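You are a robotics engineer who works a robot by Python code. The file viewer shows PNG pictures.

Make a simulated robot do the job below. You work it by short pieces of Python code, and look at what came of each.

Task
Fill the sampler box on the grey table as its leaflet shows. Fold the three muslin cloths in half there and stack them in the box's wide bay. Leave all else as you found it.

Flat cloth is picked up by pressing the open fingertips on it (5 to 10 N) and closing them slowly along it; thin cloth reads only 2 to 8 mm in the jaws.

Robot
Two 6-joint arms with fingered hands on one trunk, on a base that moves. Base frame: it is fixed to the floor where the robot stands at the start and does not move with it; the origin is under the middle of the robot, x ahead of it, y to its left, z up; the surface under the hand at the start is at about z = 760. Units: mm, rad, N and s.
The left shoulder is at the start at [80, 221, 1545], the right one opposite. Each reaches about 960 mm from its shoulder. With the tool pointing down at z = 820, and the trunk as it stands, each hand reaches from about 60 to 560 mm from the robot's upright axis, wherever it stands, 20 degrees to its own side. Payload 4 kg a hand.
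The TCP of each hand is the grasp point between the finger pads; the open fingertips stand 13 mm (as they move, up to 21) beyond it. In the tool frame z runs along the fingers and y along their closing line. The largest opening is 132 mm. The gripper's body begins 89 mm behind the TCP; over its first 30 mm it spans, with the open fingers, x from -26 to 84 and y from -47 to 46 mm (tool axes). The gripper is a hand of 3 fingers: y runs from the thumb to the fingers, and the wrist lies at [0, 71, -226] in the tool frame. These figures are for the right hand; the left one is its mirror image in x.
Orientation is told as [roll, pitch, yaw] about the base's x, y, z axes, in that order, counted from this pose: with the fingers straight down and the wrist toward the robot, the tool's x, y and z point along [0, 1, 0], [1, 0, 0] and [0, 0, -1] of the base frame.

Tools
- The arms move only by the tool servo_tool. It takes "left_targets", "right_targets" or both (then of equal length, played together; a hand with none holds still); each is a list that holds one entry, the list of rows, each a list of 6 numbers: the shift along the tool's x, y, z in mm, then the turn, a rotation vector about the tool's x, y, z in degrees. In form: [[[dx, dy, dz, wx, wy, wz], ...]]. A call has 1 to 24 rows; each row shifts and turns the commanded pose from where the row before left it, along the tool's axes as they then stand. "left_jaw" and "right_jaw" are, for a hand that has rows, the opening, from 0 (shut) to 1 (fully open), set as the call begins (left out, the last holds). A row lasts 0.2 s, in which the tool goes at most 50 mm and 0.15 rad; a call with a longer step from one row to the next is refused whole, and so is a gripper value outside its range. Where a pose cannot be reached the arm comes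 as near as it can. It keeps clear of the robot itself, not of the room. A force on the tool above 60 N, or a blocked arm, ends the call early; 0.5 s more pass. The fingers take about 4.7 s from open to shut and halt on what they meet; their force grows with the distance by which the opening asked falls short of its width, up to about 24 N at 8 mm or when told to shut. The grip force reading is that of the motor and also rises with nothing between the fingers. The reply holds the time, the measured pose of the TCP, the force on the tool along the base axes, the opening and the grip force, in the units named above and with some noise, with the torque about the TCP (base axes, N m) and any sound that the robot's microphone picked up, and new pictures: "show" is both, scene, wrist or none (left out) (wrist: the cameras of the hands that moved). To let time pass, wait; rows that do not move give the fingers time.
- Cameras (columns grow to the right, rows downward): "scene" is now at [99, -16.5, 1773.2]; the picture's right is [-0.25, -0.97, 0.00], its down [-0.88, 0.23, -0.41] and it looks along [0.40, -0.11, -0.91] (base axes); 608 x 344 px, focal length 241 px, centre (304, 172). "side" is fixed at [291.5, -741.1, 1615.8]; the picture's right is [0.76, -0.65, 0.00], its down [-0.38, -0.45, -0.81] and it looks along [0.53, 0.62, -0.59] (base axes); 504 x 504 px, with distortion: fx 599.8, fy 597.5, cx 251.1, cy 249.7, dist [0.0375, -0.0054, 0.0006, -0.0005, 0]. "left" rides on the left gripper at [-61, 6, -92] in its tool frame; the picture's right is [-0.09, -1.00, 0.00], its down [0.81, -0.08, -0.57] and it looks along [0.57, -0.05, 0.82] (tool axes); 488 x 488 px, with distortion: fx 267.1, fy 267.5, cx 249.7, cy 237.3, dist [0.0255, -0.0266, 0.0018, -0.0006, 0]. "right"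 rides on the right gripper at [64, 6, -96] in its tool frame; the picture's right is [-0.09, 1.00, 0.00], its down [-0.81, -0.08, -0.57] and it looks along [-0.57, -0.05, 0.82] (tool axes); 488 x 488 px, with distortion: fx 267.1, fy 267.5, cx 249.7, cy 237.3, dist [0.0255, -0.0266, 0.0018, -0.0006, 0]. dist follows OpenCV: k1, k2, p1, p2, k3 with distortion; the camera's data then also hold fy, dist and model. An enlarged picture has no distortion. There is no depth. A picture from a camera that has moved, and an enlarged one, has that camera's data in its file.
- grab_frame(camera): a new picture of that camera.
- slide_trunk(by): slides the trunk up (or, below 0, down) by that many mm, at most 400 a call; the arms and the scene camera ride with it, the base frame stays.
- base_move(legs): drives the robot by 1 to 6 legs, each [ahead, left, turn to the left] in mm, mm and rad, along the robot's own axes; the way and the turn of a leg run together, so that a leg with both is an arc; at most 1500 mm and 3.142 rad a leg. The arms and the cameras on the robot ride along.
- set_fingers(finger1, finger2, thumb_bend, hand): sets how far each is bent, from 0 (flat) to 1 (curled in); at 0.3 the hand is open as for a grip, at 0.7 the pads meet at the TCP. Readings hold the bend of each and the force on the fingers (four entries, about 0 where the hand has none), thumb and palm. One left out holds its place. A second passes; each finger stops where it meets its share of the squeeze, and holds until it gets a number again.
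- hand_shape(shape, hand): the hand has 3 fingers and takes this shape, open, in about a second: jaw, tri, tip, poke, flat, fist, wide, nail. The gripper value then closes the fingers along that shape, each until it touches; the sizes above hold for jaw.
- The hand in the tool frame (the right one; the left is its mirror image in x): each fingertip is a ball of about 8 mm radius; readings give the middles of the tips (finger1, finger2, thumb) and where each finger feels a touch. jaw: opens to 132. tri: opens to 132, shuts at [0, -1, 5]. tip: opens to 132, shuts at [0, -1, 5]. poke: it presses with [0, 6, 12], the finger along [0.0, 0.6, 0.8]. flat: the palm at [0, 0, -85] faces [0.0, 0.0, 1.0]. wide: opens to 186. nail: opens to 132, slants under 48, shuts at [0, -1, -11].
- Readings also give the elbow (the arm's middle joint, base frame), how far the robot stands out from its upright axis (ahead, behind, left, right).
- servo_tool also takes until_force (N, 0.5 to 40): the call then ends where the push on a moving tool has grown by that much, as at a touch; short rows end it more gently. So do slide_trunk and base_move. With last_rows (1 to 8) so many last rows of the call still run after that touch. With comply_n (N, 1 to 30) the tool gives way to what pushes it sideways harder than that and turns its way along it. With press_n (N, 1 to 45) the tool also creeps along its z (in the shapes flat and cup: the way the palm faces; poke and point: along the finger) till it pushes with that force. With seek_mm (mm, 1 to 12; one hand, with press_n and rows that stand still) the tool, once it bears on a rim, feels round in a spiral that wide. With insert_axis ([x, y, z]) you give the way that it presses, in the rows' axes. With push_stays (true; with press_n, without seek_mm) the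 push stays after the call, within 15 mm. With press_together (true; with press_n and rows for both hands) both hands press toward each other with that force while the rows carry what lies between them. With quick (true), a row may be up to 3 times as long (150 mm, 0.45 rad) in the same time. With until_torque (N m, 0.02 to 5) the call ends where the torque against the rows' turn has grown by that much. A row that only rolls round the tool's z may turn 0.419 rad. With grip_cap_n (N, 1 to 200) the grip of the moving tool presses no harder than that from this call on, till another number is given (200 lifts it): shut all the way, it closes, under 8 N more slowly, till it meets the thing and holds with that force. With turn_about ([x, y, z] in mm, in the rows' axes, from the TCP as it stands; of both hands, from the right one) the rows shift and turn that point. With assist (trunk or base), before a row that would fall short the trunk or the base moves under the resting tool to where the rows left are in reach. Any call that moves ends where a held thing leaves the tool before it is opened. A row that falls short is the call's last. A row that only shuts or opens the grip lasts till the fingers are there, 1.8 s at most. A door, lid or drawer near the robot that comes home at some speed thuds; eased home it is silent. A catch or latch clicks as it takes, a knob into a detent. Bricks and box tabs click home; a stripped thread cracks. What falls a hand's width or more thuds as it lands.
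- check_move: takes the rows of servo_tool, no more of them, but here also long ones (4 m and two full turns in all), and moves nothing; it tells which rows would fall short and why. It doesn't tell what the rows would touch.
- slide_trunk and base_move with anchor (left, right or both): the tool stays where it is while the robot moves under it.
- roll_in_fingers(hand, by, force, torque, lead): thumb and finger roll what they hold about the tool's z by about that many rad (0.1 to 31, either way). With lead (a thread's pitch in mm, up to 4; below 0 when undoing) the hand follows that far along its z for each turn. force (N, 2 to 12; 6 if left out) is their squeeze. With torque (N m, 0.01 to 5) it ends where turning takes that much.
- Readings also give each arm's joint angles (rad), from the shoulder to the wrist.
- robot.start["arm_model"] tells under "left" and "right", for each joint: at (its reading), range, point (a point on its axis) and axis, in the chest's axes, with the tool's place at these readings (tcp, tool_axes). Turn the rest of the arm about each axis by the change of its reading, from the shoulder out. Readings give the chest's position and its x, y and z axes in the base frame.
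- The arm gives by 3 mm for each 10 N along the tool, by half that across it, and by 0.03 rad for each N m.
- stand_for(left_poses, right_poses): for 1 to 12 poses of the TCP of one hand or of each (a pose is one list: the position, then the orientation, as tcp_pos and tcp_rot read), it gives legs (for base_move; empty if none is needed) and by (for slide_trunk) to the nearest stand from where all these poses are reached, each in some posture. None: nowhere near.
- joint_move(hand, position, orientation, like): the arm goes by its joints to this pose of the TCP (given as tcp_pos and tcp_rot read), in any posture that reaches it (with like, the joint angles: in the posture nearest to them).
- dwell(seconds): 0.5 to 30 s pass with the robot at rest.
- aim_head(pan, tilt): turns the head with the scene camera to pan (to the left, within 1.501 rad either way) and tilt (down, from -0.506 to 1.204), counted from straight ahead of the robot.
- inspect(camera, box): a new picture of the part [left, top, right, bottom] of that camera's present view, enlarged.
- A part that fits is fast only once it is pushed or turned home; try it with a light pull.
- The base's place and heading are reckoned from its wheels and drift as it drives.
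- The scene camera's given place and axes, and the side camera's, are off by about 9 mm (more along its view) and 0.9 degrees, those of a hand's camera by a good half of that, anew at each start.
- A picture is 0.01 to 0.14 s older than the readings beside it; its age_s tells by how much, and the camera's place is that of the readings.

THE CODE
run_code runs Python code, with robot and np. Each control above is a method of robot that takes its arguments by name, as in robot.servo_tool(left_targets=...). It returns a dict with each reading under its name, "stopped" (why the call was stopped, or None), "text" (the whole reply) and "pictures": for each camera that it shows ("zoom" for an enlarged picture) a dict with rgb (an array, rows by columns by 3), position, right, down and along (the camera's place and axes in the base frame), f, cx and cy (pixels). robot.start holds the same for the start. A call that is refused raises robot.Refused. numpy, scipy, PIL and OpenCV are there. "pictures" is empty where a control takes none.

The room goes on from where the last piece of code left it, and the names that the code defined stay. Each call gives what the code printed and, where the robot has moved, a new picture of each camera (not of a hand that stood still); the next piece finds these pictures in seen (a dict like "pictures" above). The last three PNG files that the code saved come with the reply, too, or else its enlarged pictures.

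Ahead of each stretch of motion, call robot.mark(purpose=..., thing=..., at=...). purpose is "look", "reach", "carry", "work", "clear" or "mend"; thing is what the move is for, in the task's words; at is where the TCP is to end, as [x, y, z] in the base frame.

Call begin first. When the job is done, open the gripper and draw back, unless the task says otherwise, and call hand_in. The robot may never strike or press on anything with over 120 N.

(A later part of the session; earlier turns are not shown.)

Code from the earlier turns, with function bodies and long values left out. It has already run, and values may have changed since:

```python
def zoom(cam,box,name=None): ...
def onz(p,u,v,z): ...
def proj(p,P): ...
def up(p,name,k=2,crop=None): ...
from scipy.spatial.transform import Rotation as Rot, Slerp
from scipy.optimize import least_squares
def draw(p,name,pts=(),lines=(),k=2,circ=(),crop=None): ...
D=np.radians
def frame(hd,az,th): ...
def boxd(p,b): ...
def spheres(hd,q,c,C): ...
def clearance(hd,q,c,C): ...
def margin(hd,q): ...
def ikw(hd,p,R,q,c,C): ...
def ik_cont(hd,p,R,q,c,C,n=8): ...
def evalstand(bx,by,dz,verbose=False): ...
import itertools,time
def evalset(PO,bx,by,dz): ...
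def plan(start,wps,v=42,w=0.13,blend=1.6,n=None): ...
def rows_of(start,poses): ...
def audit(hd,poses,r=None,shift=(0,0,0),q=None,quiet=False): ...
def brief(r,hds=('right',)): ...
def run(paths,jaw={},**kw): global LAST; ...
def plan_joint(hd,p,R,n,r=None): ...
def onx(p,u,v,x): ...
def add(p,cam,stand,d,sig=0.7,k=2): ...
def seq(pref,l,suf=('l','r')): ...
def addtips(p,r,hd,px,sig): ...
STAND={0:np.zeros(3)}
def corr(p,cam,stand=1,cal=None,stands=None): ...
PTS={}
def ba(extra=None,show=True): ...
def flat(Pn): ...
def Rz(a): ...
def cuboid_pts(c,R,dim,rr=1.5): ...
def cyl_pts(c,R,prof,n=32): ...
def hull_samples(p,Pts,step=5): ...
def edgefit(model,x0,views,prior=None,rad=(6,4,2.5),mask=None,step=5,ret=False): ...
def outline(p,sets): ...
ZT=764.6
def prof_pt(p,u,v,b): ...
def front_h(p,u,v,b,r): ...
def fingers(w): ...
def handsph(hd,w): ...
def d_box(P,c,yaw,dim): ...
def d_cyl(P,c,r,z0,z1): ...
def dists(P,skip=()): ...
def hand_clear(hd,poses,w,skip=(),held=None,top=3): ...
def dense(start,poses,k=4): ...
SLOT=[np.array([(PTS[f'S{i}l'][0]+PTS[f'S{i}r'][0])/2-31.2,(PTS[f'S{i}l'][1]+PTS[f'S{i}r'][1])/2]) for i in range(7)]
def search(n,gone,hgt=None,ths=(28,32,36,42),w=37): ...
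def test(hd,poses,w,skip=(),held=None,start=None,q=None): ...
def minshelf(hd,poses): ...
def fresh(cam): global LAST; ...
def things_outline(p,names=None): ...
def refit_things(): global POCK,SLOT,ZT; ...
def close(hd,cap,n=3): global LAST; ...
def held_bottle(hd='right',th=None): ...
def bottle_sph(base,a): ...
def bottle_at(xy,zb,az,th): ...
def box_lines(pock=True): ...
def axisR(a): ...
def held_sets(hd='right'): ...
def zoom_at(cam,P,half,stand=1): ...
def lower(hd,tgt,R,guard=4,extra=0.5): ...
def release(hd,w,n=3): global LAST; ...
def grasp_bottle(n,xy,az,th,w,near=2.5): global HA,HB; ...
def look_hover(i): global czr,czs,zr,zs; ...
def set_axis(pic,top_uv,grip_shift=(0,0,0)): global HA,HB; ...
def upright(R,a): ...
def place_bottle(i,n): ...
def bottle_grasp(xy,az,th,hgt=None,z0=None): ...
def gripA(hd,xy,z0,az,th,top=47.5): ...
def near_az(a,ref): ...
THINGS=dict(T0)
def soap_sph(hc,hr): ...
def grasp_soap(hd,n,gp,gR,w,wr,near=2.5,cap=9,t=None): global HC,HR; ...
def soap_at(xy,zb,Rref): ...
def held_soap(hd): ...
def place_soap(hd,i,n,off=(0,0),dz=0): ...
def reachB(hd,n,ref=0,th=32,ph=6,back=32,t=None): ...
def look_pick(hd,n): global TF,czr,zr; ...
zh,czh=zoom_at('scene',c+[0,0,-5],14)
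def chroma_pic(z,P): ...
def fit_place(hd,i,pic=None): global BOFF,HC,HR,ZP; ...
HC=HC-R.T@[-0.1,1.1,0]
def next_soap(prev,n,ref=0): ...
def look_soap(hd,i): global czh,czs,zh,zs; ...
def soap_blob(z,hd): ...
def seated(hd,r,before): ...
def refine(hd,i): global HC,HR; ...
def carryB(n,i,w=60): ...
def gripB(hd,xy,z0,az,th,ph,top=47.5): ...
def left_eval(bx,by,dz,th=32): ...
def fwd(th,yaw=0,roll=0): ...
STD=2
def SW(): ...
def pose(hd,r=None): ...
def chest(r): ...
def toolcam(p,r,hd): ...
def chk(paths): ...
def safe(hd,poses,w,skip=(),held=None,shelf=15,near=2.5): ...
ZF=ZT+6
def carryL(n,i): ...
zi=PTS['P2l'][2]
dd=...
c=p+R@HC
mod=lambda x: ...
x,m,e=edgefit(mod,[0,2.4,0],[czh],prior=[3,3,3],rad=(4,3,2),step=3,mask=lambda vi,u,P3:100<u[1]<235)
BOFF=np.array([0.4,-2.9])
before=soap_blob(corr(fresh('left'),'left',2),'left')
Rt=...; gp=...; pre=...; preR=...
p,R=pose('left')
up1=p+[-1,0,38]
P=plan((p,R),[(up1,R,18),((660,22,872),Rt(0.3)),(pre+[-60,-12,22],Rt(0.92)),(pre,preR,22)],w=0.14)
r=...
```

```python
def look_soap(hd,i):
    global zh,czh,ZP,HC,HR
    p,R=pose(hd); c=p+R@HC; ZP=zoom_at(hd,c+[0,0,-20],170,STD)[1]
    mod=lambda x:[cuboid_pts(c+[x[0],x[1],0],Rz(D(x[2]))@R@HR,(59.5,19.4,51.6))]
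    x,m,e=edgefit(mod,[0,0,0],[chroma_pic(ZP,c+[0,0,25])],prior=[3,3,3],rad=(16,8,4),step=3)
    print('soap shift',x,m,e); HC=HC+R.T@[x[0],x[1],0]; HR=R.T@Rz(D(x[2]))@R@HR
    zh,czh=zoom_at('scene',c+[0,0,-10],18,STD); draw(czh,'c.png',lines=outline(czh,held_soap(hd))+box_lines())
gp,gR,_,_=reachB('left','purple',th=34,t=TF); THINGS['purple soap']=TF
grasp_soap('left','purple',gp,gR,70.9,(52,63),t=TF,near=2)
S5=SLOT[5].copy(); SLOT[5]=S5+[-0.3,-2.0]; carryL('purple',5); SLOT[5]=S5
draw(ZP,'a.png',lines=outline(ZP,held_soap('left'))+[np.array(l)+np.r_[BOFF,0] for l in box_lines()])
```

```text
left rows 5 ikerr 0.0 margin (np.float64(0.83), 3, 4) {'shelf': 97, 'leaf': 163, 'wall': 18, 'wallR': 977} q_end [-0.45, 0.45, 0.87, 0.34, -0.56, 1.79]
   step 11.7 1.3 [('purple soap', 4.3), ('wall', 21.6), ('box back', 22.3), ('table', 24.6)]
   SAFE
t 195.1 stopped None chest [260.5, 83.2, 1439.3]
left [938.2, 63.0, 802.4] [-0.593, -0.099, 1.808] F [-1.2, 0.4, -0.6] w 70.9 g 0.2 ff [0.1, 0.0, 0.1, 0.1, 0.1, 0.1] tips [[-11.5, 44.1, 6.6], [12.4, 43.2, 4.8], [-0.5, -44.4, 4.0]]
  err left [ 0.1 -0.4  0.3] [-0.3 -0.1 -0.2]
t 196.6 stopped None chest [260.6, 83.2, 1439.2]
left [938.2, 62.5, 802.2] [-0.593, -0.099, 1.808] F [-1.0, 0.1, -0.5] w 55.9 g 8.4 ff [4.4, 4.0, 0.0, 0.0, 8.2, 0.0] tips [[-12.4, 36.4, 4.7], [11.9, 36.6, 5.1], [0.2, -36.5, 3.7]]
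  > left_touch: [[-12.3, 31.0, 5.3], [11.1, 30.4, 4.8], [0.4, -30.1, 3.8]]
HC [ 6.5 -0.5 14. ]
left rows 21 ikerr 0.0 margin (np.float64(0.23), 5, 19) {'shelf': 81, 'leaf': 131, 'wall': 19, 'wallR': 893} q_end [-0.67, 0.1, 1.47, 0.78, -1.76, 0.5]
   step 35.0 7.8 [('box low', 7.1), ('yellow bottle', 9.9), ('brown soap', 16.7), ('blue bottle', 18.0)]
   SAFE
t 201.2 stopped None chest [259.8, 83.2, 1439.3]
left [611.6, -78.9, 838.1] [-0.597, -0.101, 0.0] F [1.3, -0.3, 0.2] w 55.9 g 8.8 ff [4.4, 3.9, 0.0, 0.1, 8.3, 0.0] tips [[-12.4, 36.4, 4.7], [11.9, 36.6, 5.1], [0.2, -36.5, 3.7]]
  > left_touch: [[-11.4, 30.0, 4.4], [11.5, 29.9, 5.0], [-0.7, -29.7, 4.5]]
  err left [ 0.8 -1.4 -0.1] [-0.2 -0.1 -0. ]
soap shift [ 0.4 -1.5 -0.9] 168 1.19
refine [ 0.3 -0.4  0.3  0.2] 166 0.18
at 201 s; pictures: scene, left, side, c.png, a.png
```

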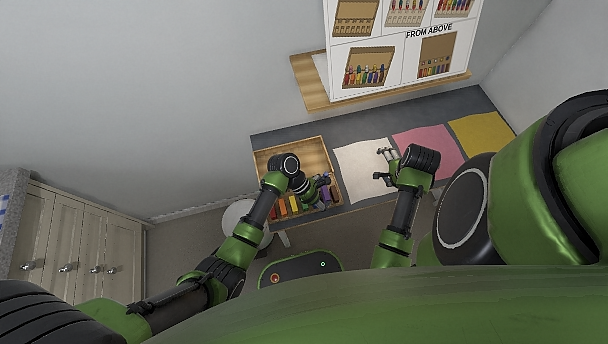

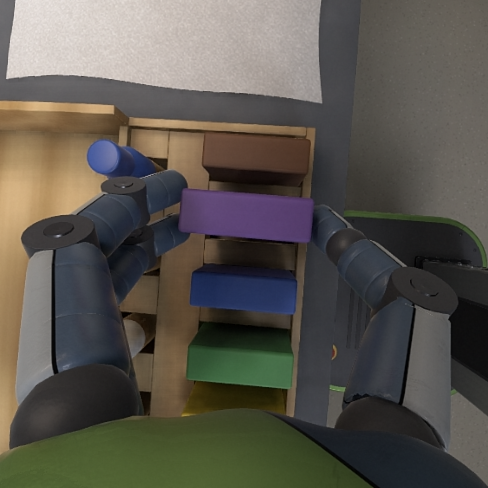

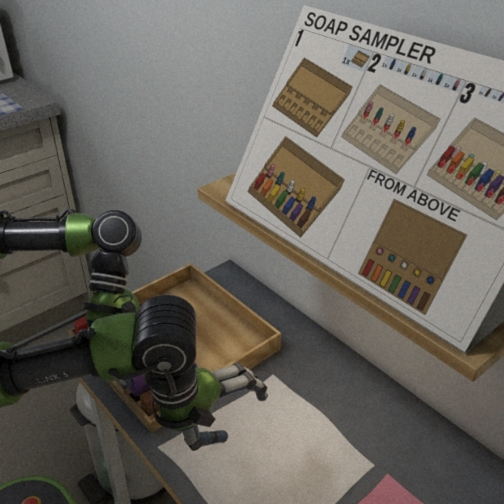

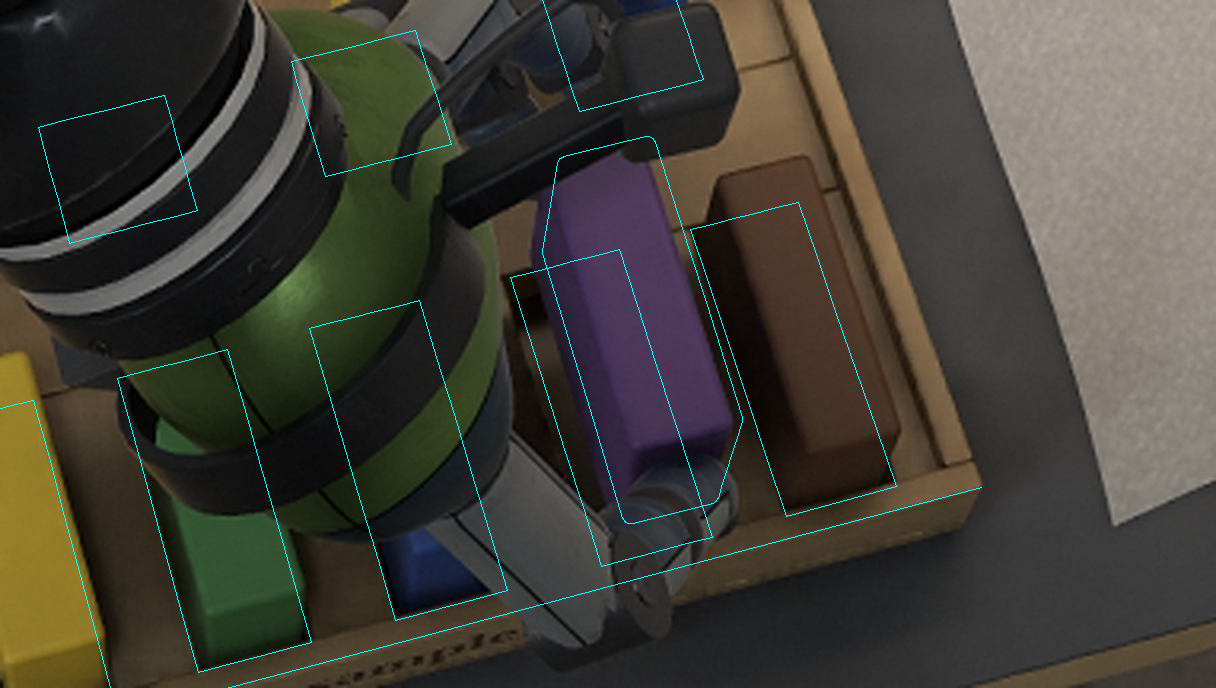

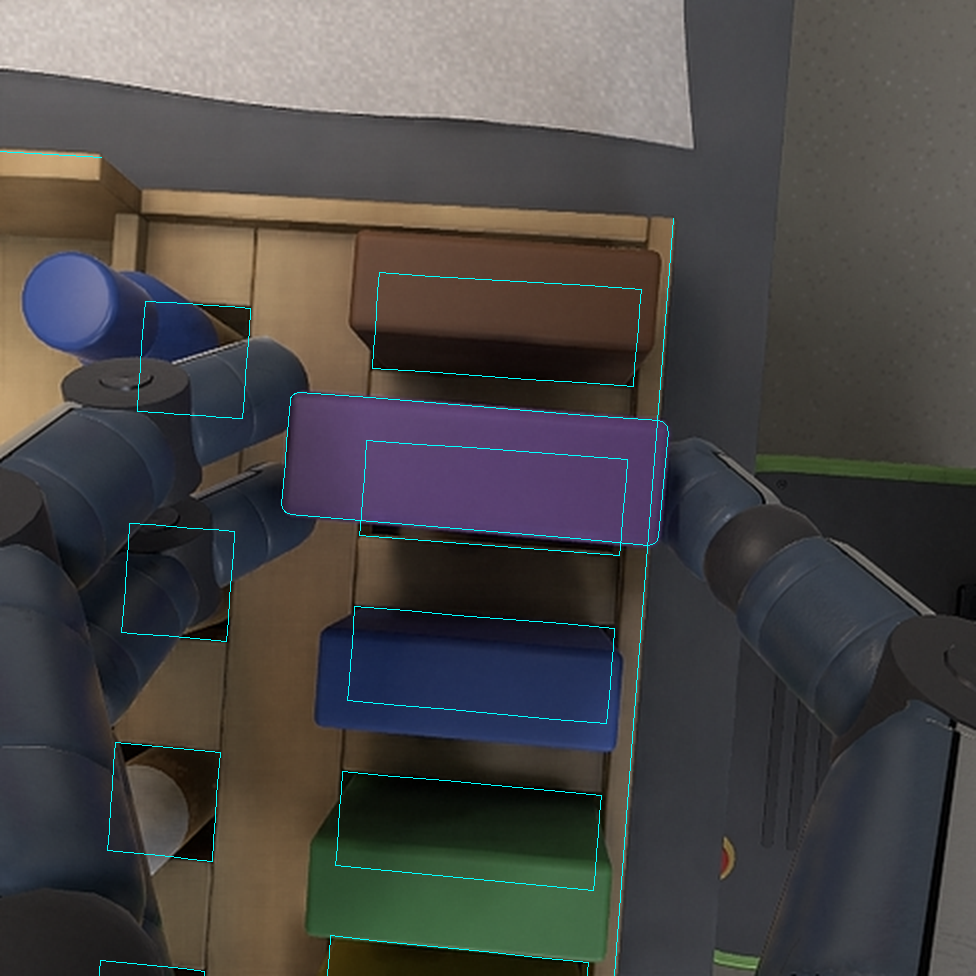

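```python
p,R=pose('left'); c=p+R@HC
mod=lambda x:[cuboid_pts(c+[x[0],x[1],0],Rot.from_rotvec([D(x[2]),0,0]).as_matrix()@R@HR,(59.5,19.4,51.6))]
x,m,e=edgefit(mod,[0,2.8,0],[chroma_pic(czh,c+[0,2.8,25])],prior=[3,3,3],rad=(4,3,2),step=3,mask=lambda vi,u,P3:100<u[1]<235); print(x,m,e, 'centre',c[:2]+x[:2]-SLOT[5],'hand cam',c[:2]-SLOT[5]-BOFF)
draw(czh,'b.png',lines=outline(czh,mod(x))+box_lines())
if abs(x[2])<1.5 and np.linalg.norm(x[:2]+BOFF)<1.3:
    before=soap_blob(corr(fresh('left'),'left',2),'left')
    r=place_soap('left',5,'purple',BOFF); seated('left',r,before)
```

```text
[-0.1  2.7  0.9] 94 0.23 centre [ 1.1 -2.7] hand cam [ 0.8 -2.5]
[ -0.8   2.4 -29.9] [('box low', 4.7), ('yellow bottle', 6.0), ('blue soap', 9.3)]
t 203.5 stopped None chest [259.6, 83.2, 1439.3]
left [610.9, -75.9, 807.9] [-0.588, -0.101, 0.016] F [0.7, -0.1, 2.4] w 55.9 g 8.7 ff [4.6, 4.0, 0.0, 0.0, 8.8, 0.0] tips [[-12.4, 36.4, 4.7], [11.9, 36.6, 5.1], [0.2, -36.5, 3.7]]
  > left_touch: [[-11.6, 30.8, 4.3], [11.2, 29.4, 4.8], [-0.2, -29.8, 4.5]]
  err left [0.1 0.6 0.2] [ 0.3 -0.1  0.3]
base [610.8 -82.2 766.9] [610.2 -79.9] 767.2282419558483
seated 766.9 [-0.4  0.2] 1.006
at 204 s; pictures: scene, left, side, b.png, a.png
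```

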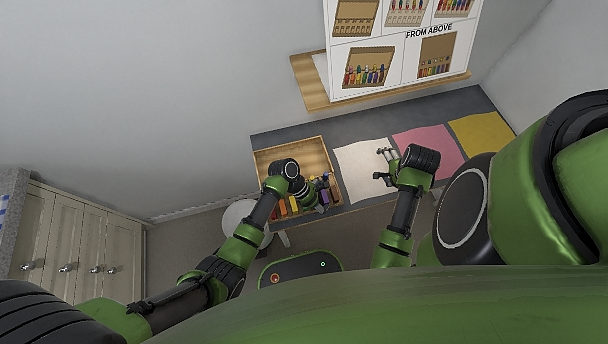

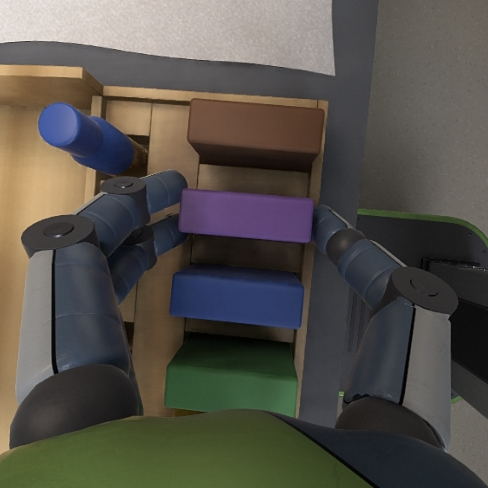

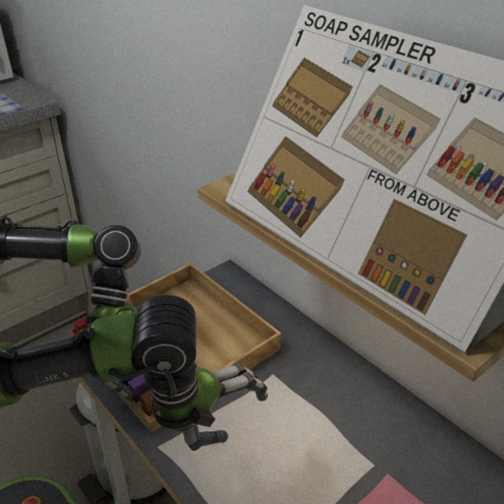

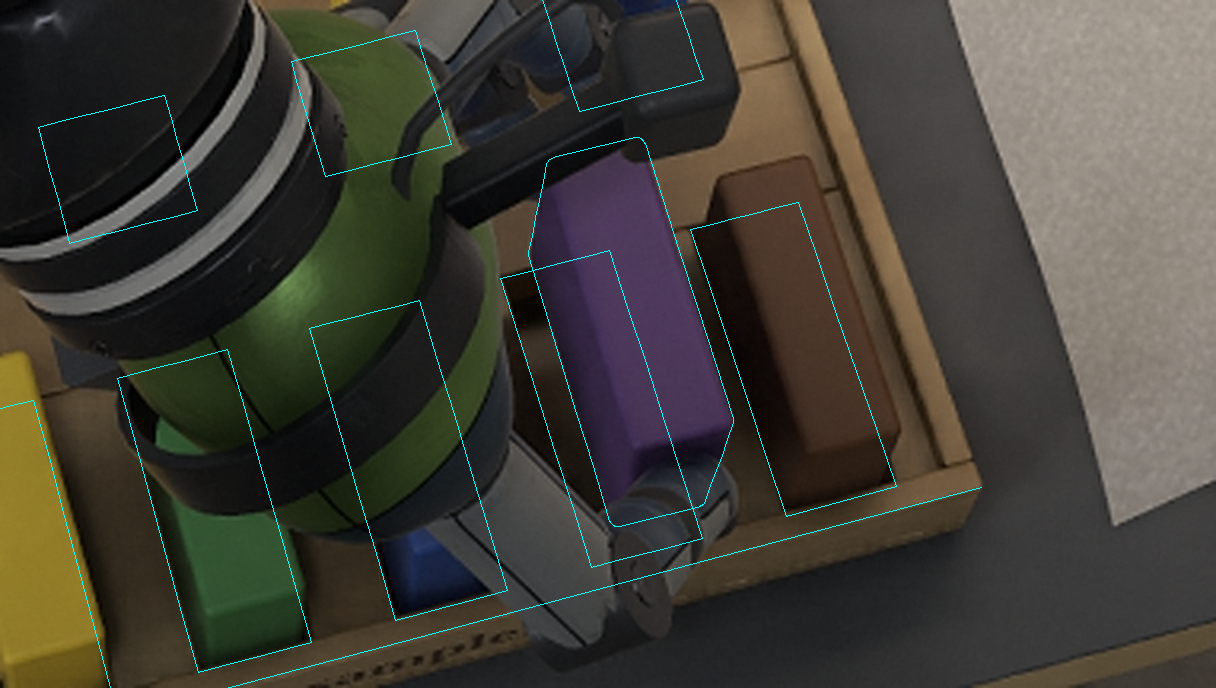

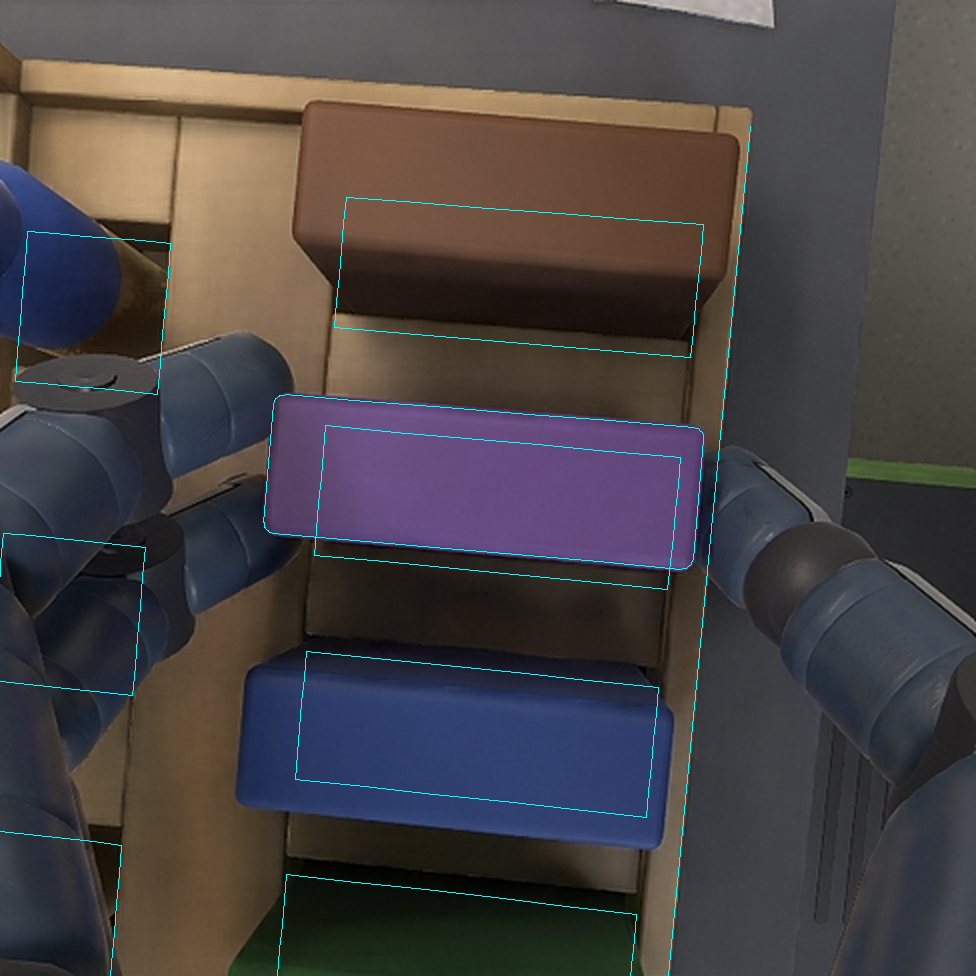

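```python
CP=[('corner',590,ZT+13,1.5),('arc1',615,ZT+70,22),('arc2',690,ZT+110,40),('end',805,ZT+18,35),('crease',690,ZT+13,1.5),('lift1',690,ZT+60,22),('high',725,ZT+190,45),('touch',725,ZT+135,45),('mid',785,ZT+80,45),('lay',848,ZT+18,40)]
qs={'left':np.array([-0.3,0.2,0,1.3,0,-1.8,0.3]),'right':np.array([-0.3,0.2,0,1.3,0,-1.8,0.3])}
def cloth_eval(bx,dz,by,yc,hw=100,CP=CP,verbose=False):
    c=np.array([bx,by,1544.3+dz]); out=[]
    for nm,x,z,th in CP:
        o=[]
        for hd,s in(('left',1),('right',-1)):
            q,e=ik_cont(hd,(x,yc+s*hw,z),fwd(th),qs[hd],c,np.eye(3),4); cl=clearance(hd,q,c,np.eye(3)); o.append((e,round(float(margin(hd,q)[0]),2),round(float(q[3]),2),min(cl['shelf'],cl['leaf']),cl['wallR']))
        out.append((nm,round(max(a[0] for a in o)),min(a[1] for a in o),min(a[2] for a in o),min(a[3] for a in o),min(a[4] for a in o)))
    return out
for bx,dz in itertools.product((190,225,255),(-30,-60,-105)):
    o=cloth_eval(bx,dz,-300,-300); print(bx,dz,' '.join(f"{a[0]}:m{a[2]}/e{a[3] if a[1]<1 else 'X'}/s{a[4]}" for a in o))
print()
for by in(-640,-670):
    print(by,cloth_eval(225,-45,by,-840,95))
```

```text
190 -30 corner:m0.13/e1.07/s93 arc1:m0.24/e1.53/s112 arc2:m0.47/e1.6/s105 end:m0.62/e0.66/s50 crease:m0.3/e0.34/s33 lift1:m0.3/e1.26/s46 high:m0.34/e1.77/s90 touch:m0.5/e1.61/s88 mid:m0.7/e1.22/s45 lay:m0.05/eX/s26
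190 -60 corner:m0.03/e1.21/s93 arc1:m0.15/e1.63/s112 arc2:m0.38/e1.7/s105 end:m0.67/e0.88/s50 crease:m0.17/e0.71/s49 lift1:m0.2/e1.38/s46 high:m0.26/e1.85/s90 touch:m0.42/e1.7/s88 mid:m0.61/e1.34/s45 lay:m0.62/e0.66/s48
190 -105 corner:m-0.11/e1.39/s93 arc1:m0.02/e1.77/s112 arc2:m0.25/e1.83/s105 end:m0.51/e1.1/s50 crease:m-0.02/e0.98/s50 lift1:m0.07/e1.53/s46 high:m0.13/e1.96/s90 touch:m0.29/e1.83/s88 mid:m0.47/e1.49/s45 lay:m0.66/e0.95/s53
225 -30 corner:m0.11/e1.2/s93 arc1:m0.24/e1.62/s112 arc2:m0.47/e1.69/s105 end:m0.74/e0.89/s50 crease:m0.23/e0.74/s45 lift1:m0.28/e1.38/s46 high:m0.34/e1.86/s90 touch:m0.5/e1.7/s88 mid:m0.68/e1.34/s45 lay:m0.65/e0.69/s45
225 -60 corner:m0.01/e1.33/s93 arc1:m0.16/e1.72/s112 arc2:m0.38/e1.78/s105 end:m0.62/e1.05/s50 crease:m0.09/e0.93/s50 lift1:m0.19/e1.49/s46 high:m0.25/e1.94/s90 touch:m0.41/e1.79/s88 mid:m0.59/e1.45/s45 lay:m0.77/e0.9/s53
225 -105 corner:m-0.12/e1.5/s93 arc1:m0.03/e1.86/s112 arc2:m0.25/e1.91/s105 end:m0.46/e1.25/s50 crease:m-0.07/e1.15/s50 lift1:m0.05/e1.63/s46 high:m0.12/e2.05/s90 touch:m0.28/e1.92/s88 mid:m0.45/e1.6/s45 lay:m0.6/e1.12/s53
255 -30 corner:m0.1/e1.29/s93 arc1:m0.25/e1.68/s112 arc2:m0.47/e1.75/s105 end:m0.69/e1.03/s50 crease:m0.17/e0.91/s49 lift1:m0.27/e1.47/s46 high:m0.34/e1.93/s90 touch:m0.5/e1.77/s88 mid:m0.67/e1.43/s45 lay:m0.84/e0.88/s49
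255 -60 corner:m0.01/e1.41/s93 arc1:m0.17/e1.78/s112 arc2:m0.39/e1.85/s105 end:m0.59/e1.18/s50 crease:m0.05/e1.08/s50 lift1:m0.18/e1.57/s46 high:m0.26/e2.01/s90 touch:m0.42/e1.86/s88 mid:m0.58/e1.54/s45 lay:m0.72/e1.05/s53
255 -105 corner:m-0.12/e1.58/s93 arc1:m0.04/e1.92/s112 arc2:m0.26/e1.98/s105 end:m0.44/e1.36/s50 crease:m-0.09/e1.27/s50 lift1:m0.05/e1.72/s46 high:m0.12/e2.12/s90 touch:m0.28/e1.99/s88 mid:m0.44/e1.69/s45 lay:m0.57/e1.25/s53

-640 [('corner', 0, 0.03, 0.77, 169, 2), ('arc1', 0, 0.19, 1.3, 191, 2), ('arc2', 0, 0.43, 1.37, 186, 2), ('end', 15, -0.04, -0.01, 113, 2), ('crease', 24, 0.12, 0.55, 110, 2), ('lift1', 0, 0.22, 1.02, 149, 2), ('high', 0, 0.3, 1.55, 176, 2), ('touch', 0, 0.46, 1.38, 175, 2), ('mid', 0, 0.63, 0.97, 147, 2), ('lay', 32, 0.45, 0.49, 106, 2)]
-670 [('corner', 0, 0.02, 0.9, 173, 2), ('arc1', 0, 0.18, 1.38, 191, 2), ('arc2', 0, 0.43, 1.45, 186, 2), ('end', 0, 0.18, 0.21, 117, 2), ('crease', 16, -0.06, -0.03, 106, 2), ('lift1', 0, 0.21, 1.11, 152, 2), ('high', 0, 0.3, 1.62, 176, 2), ('touch', 0, 0.46, 1.46, 175, 2), ('mid', 0, 0.63, 1.07, 150, 2), ('lay', 20, -0.11, -0.08, 105, 2)]
at 204 s; pictures: none, as the robot has not moved
```

```python
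p,R=pose('left')
robot.mark(purpose='clear',thing='purple soap',at=(p+[0,0,72]).round().tolist())
release('left',71)
LAST=robot.slide_trunk(by=72); brief(LAST,('left','right'))
zb_=zoom('scene',[240,125,380,232]); up(zb_,'a.png')
x,y,hdg=LAST['robot x, y, heading']; d=Rz(-hdg)@[236-x,-308-y,0]
robot.mark(purpose='reach',thing='white muslin cloth',at=[590,-205,775])
LAST=robot.base_move(legs=[[float(d[0]),float(d[1]),float(-hdg)]]); brief(LAST,('left','right')); print(LAST['robot x, y, heading'],LAST['stands out'])
sc11=zoom('scene',[150,125,370,250]); up(sc11,'b.png')
```

```text
t 205.1 stopped None chest [259.7, 83.2, 1439.3]
left [611.1, -75.8, 806.6] [-0.588, -0.101, 0.016] F [0.7, -0.1, 1.4] w 70.1 g 0.1 ff [0.0, 0.0, 0.1, 0.0, 0.0, 0.1] tips [[-12.0, 43.6, 6.4], [11.9, 43.6, 5.1], [0.1, -43.6, 4.0]]
t 206.6 stopped None chest [259.7, 83.1, 1511.6]
left [611.3, -76.1, 878.4] [-0.588, -0.101, 0.016] F [0.8, 0.0, 0.9] w 70.3 g 0.1 ff [0.0, 0.1, 0.0, 0.0, 0.0, 0.0] tips [[-12.0, 43.6, 6.4], [11.9, 43.6, 5.1], [0.1, -43.6, 4.0]]
right [644.8, -295.9, 972.7] [-0.005, -0.738, -0.075] F [1.4, -1.0, 0.9] w 67.8 g 0.1 ff [0.1, 0.1, 0.0, 0.0, 0.1, 0.1] tips [[12.1, 41.4, 5.0], [-11.7, 41.8, 4.6], [0.2, -42.8, 4.2]]
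t 209.8 stopped None chest [237.2, -312.9, 1511.5]
left [588.0, -472.6, 878.8] [-0.586, -0.101, 0.012] F [1.4, 0.0, 0.4] w 70.3 g 0.0 ff [0.0, 0.0, 0.0, 0.0, 0.0, 0.0] tips [[-12.0, 43.6, 6.4], [11.9, 43.6, 5.1], [0.1, -43.6, 4.0]]
right [621.1, -692.4, 973.2] [-0.004, -0.738, -0.08] F [1.9, -0.7, 0.7] w 67.8 g 0.1 ff [0.0, 0.0, 0.0, 0.1, 0.1, 0.0] tips [[12.1, 41.4, 5.0], [-11.7, 41.8, 4.6], [0.2, -42.8, 4.2]]
[232.2, -310.5, -0.003] [470.0, 290.0, 320.0, 430.0]
at 210 s; pictures: scene, right, left, side, a.png, b.png
```

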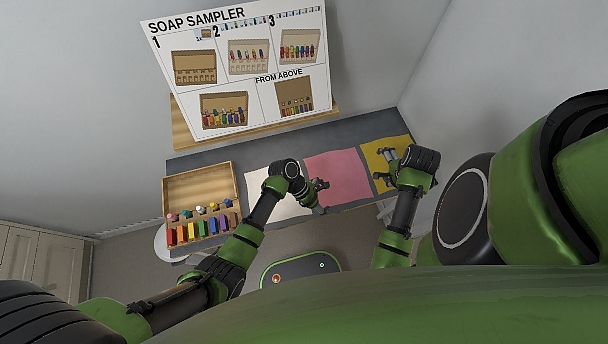

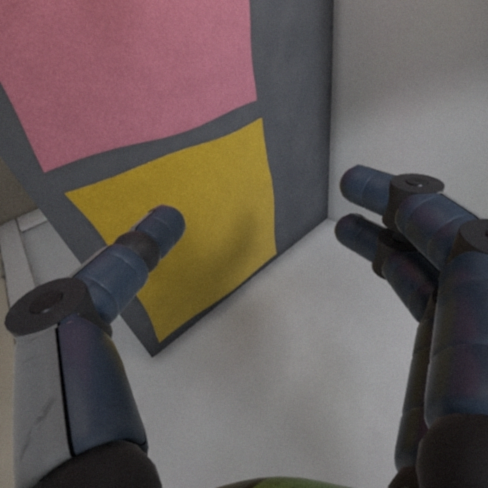

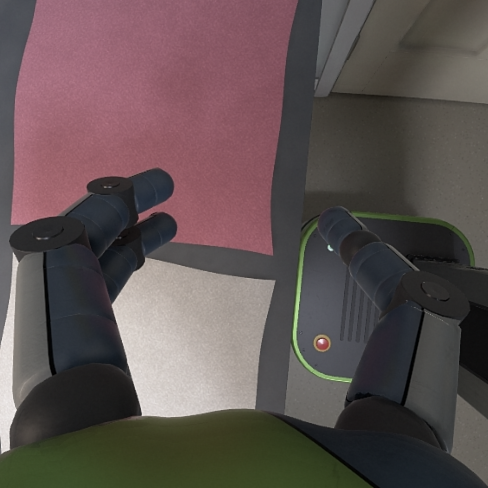

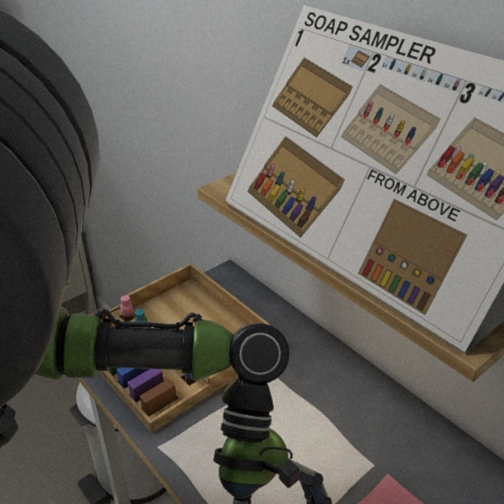

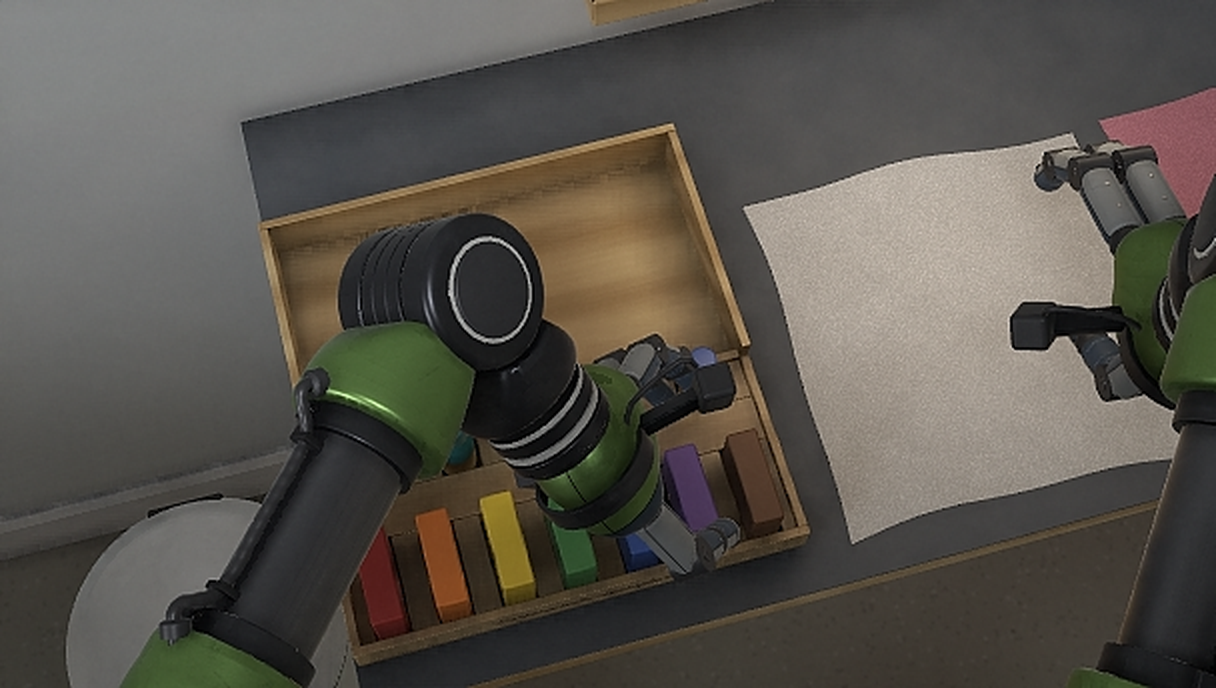

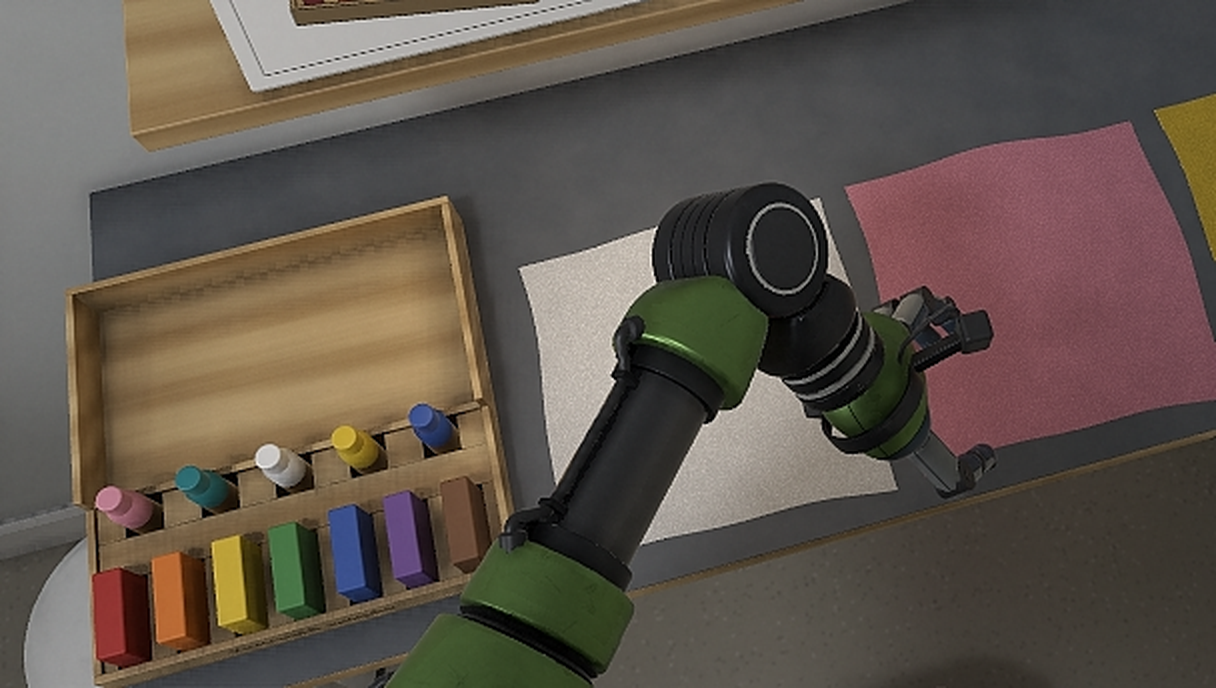

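```python
import inspect as _ins
sc=fresh('scene'); up(sc,'sc.png'); sd=fresh('side'); up(sd,'sd.png')
```

```text
at 210 s; pictures: sc.png, sd.png
```

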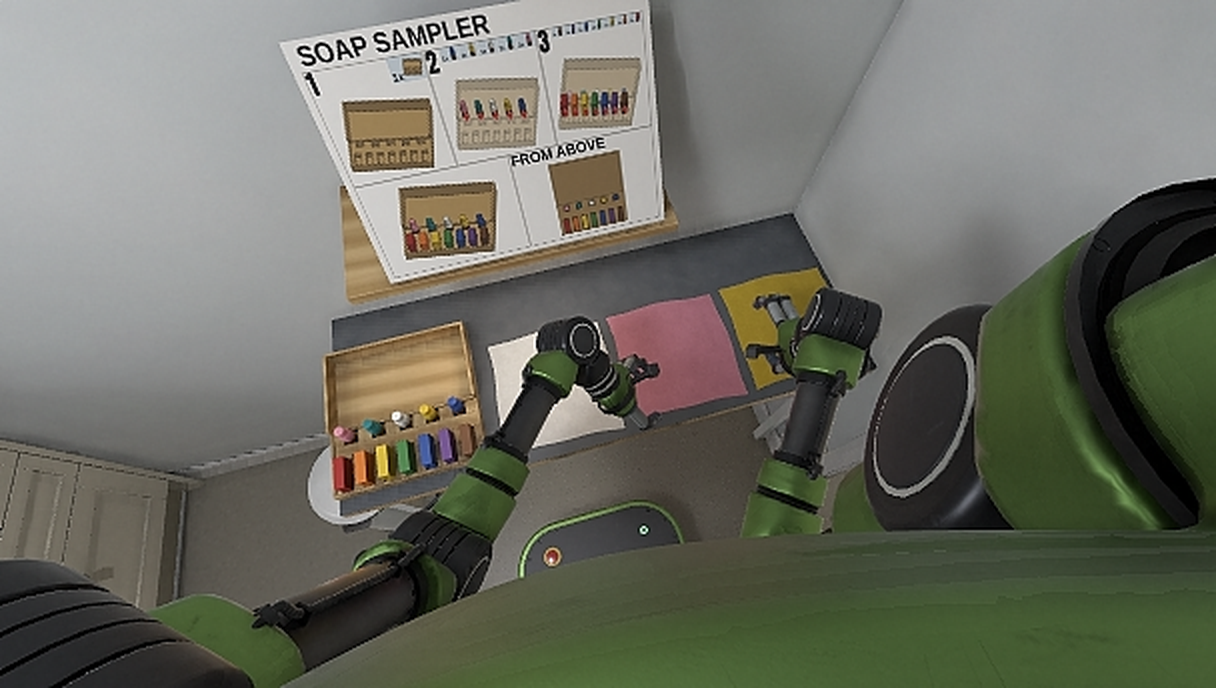

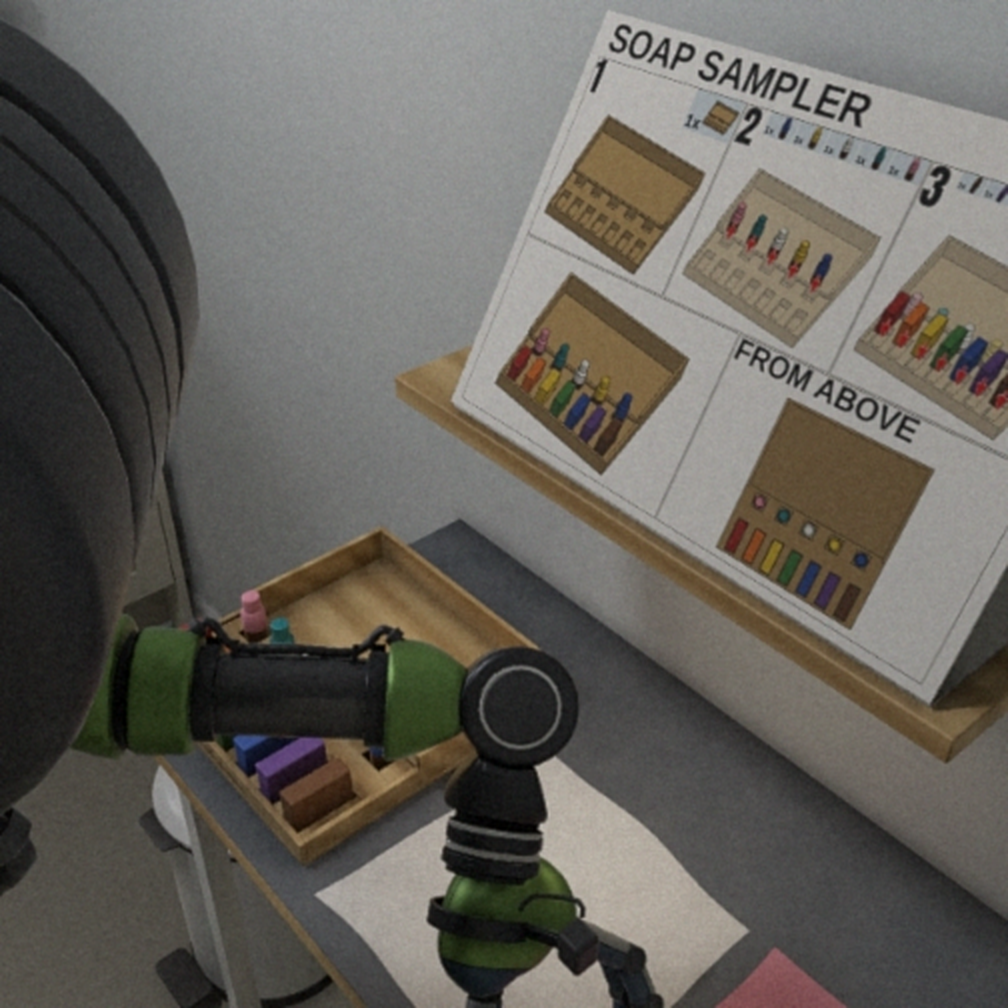

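```python
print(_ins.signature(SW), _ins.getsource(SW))
obs={'FLt':(66,290),'FRt':(446,196),'tFL':(90,193),'wFL':(519,268),'wFR':(820,198),'pFL':(845,187),'wNR':(897,490),'shLb':(151,151)}
def fit_stand(key,sets,x0=None):
    def f(x):
        res=[]
        for pic,cam,ob in sets:
            p=corr(pic,cam,key,None,{key:x})
            for n,(u,v) in ob.items():
                res+=list((proj(p,PTS[n])[0]-[(u+.5)/2-.5,(v+.5)/2-.5])/0.7)
        return np.r_[res,x/[8,8,8]]
    s=least_squares(f,np.zeros(3),loss='soft_l1'); STAND[key]=s.x; print(key,s.x,np.round(f(s.x)[:-3]*0.7,1)); return s.x
fit_stand(3,[(sc11,'scene',obs)])
STD=3
print(pose('left')[0],pose('right')[0],chest(LAST)[0])
L=fresh('left'); R_=fresh('right')
cl=[PTS[n] for n in ['wNL','wNR','wFL','wFR','pNL','pNR','pFL','yNL']]
draw(corr(L,'left',3),'l.png',pts=cl); draw(corr(R_,'right',3),'r.png',pts=cl)
draw(corr(sc11,'scene',3),'s.png',pts=cl+[PTS['FLt'],PTS['FRt'],PTS['NLt'],PTS['NRt']])
```

```text
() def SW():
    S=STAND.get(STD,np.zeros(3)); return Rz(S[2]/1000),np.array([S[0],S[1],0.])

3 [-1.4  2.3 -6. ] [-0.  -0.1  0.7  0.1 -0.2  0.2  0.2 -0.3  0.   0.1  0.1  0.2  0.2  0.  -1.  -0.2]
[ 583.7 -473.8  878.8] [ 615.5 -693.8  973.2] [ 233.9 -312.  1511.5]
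at 210 s; pictures: l.png, r.png, s.png
```

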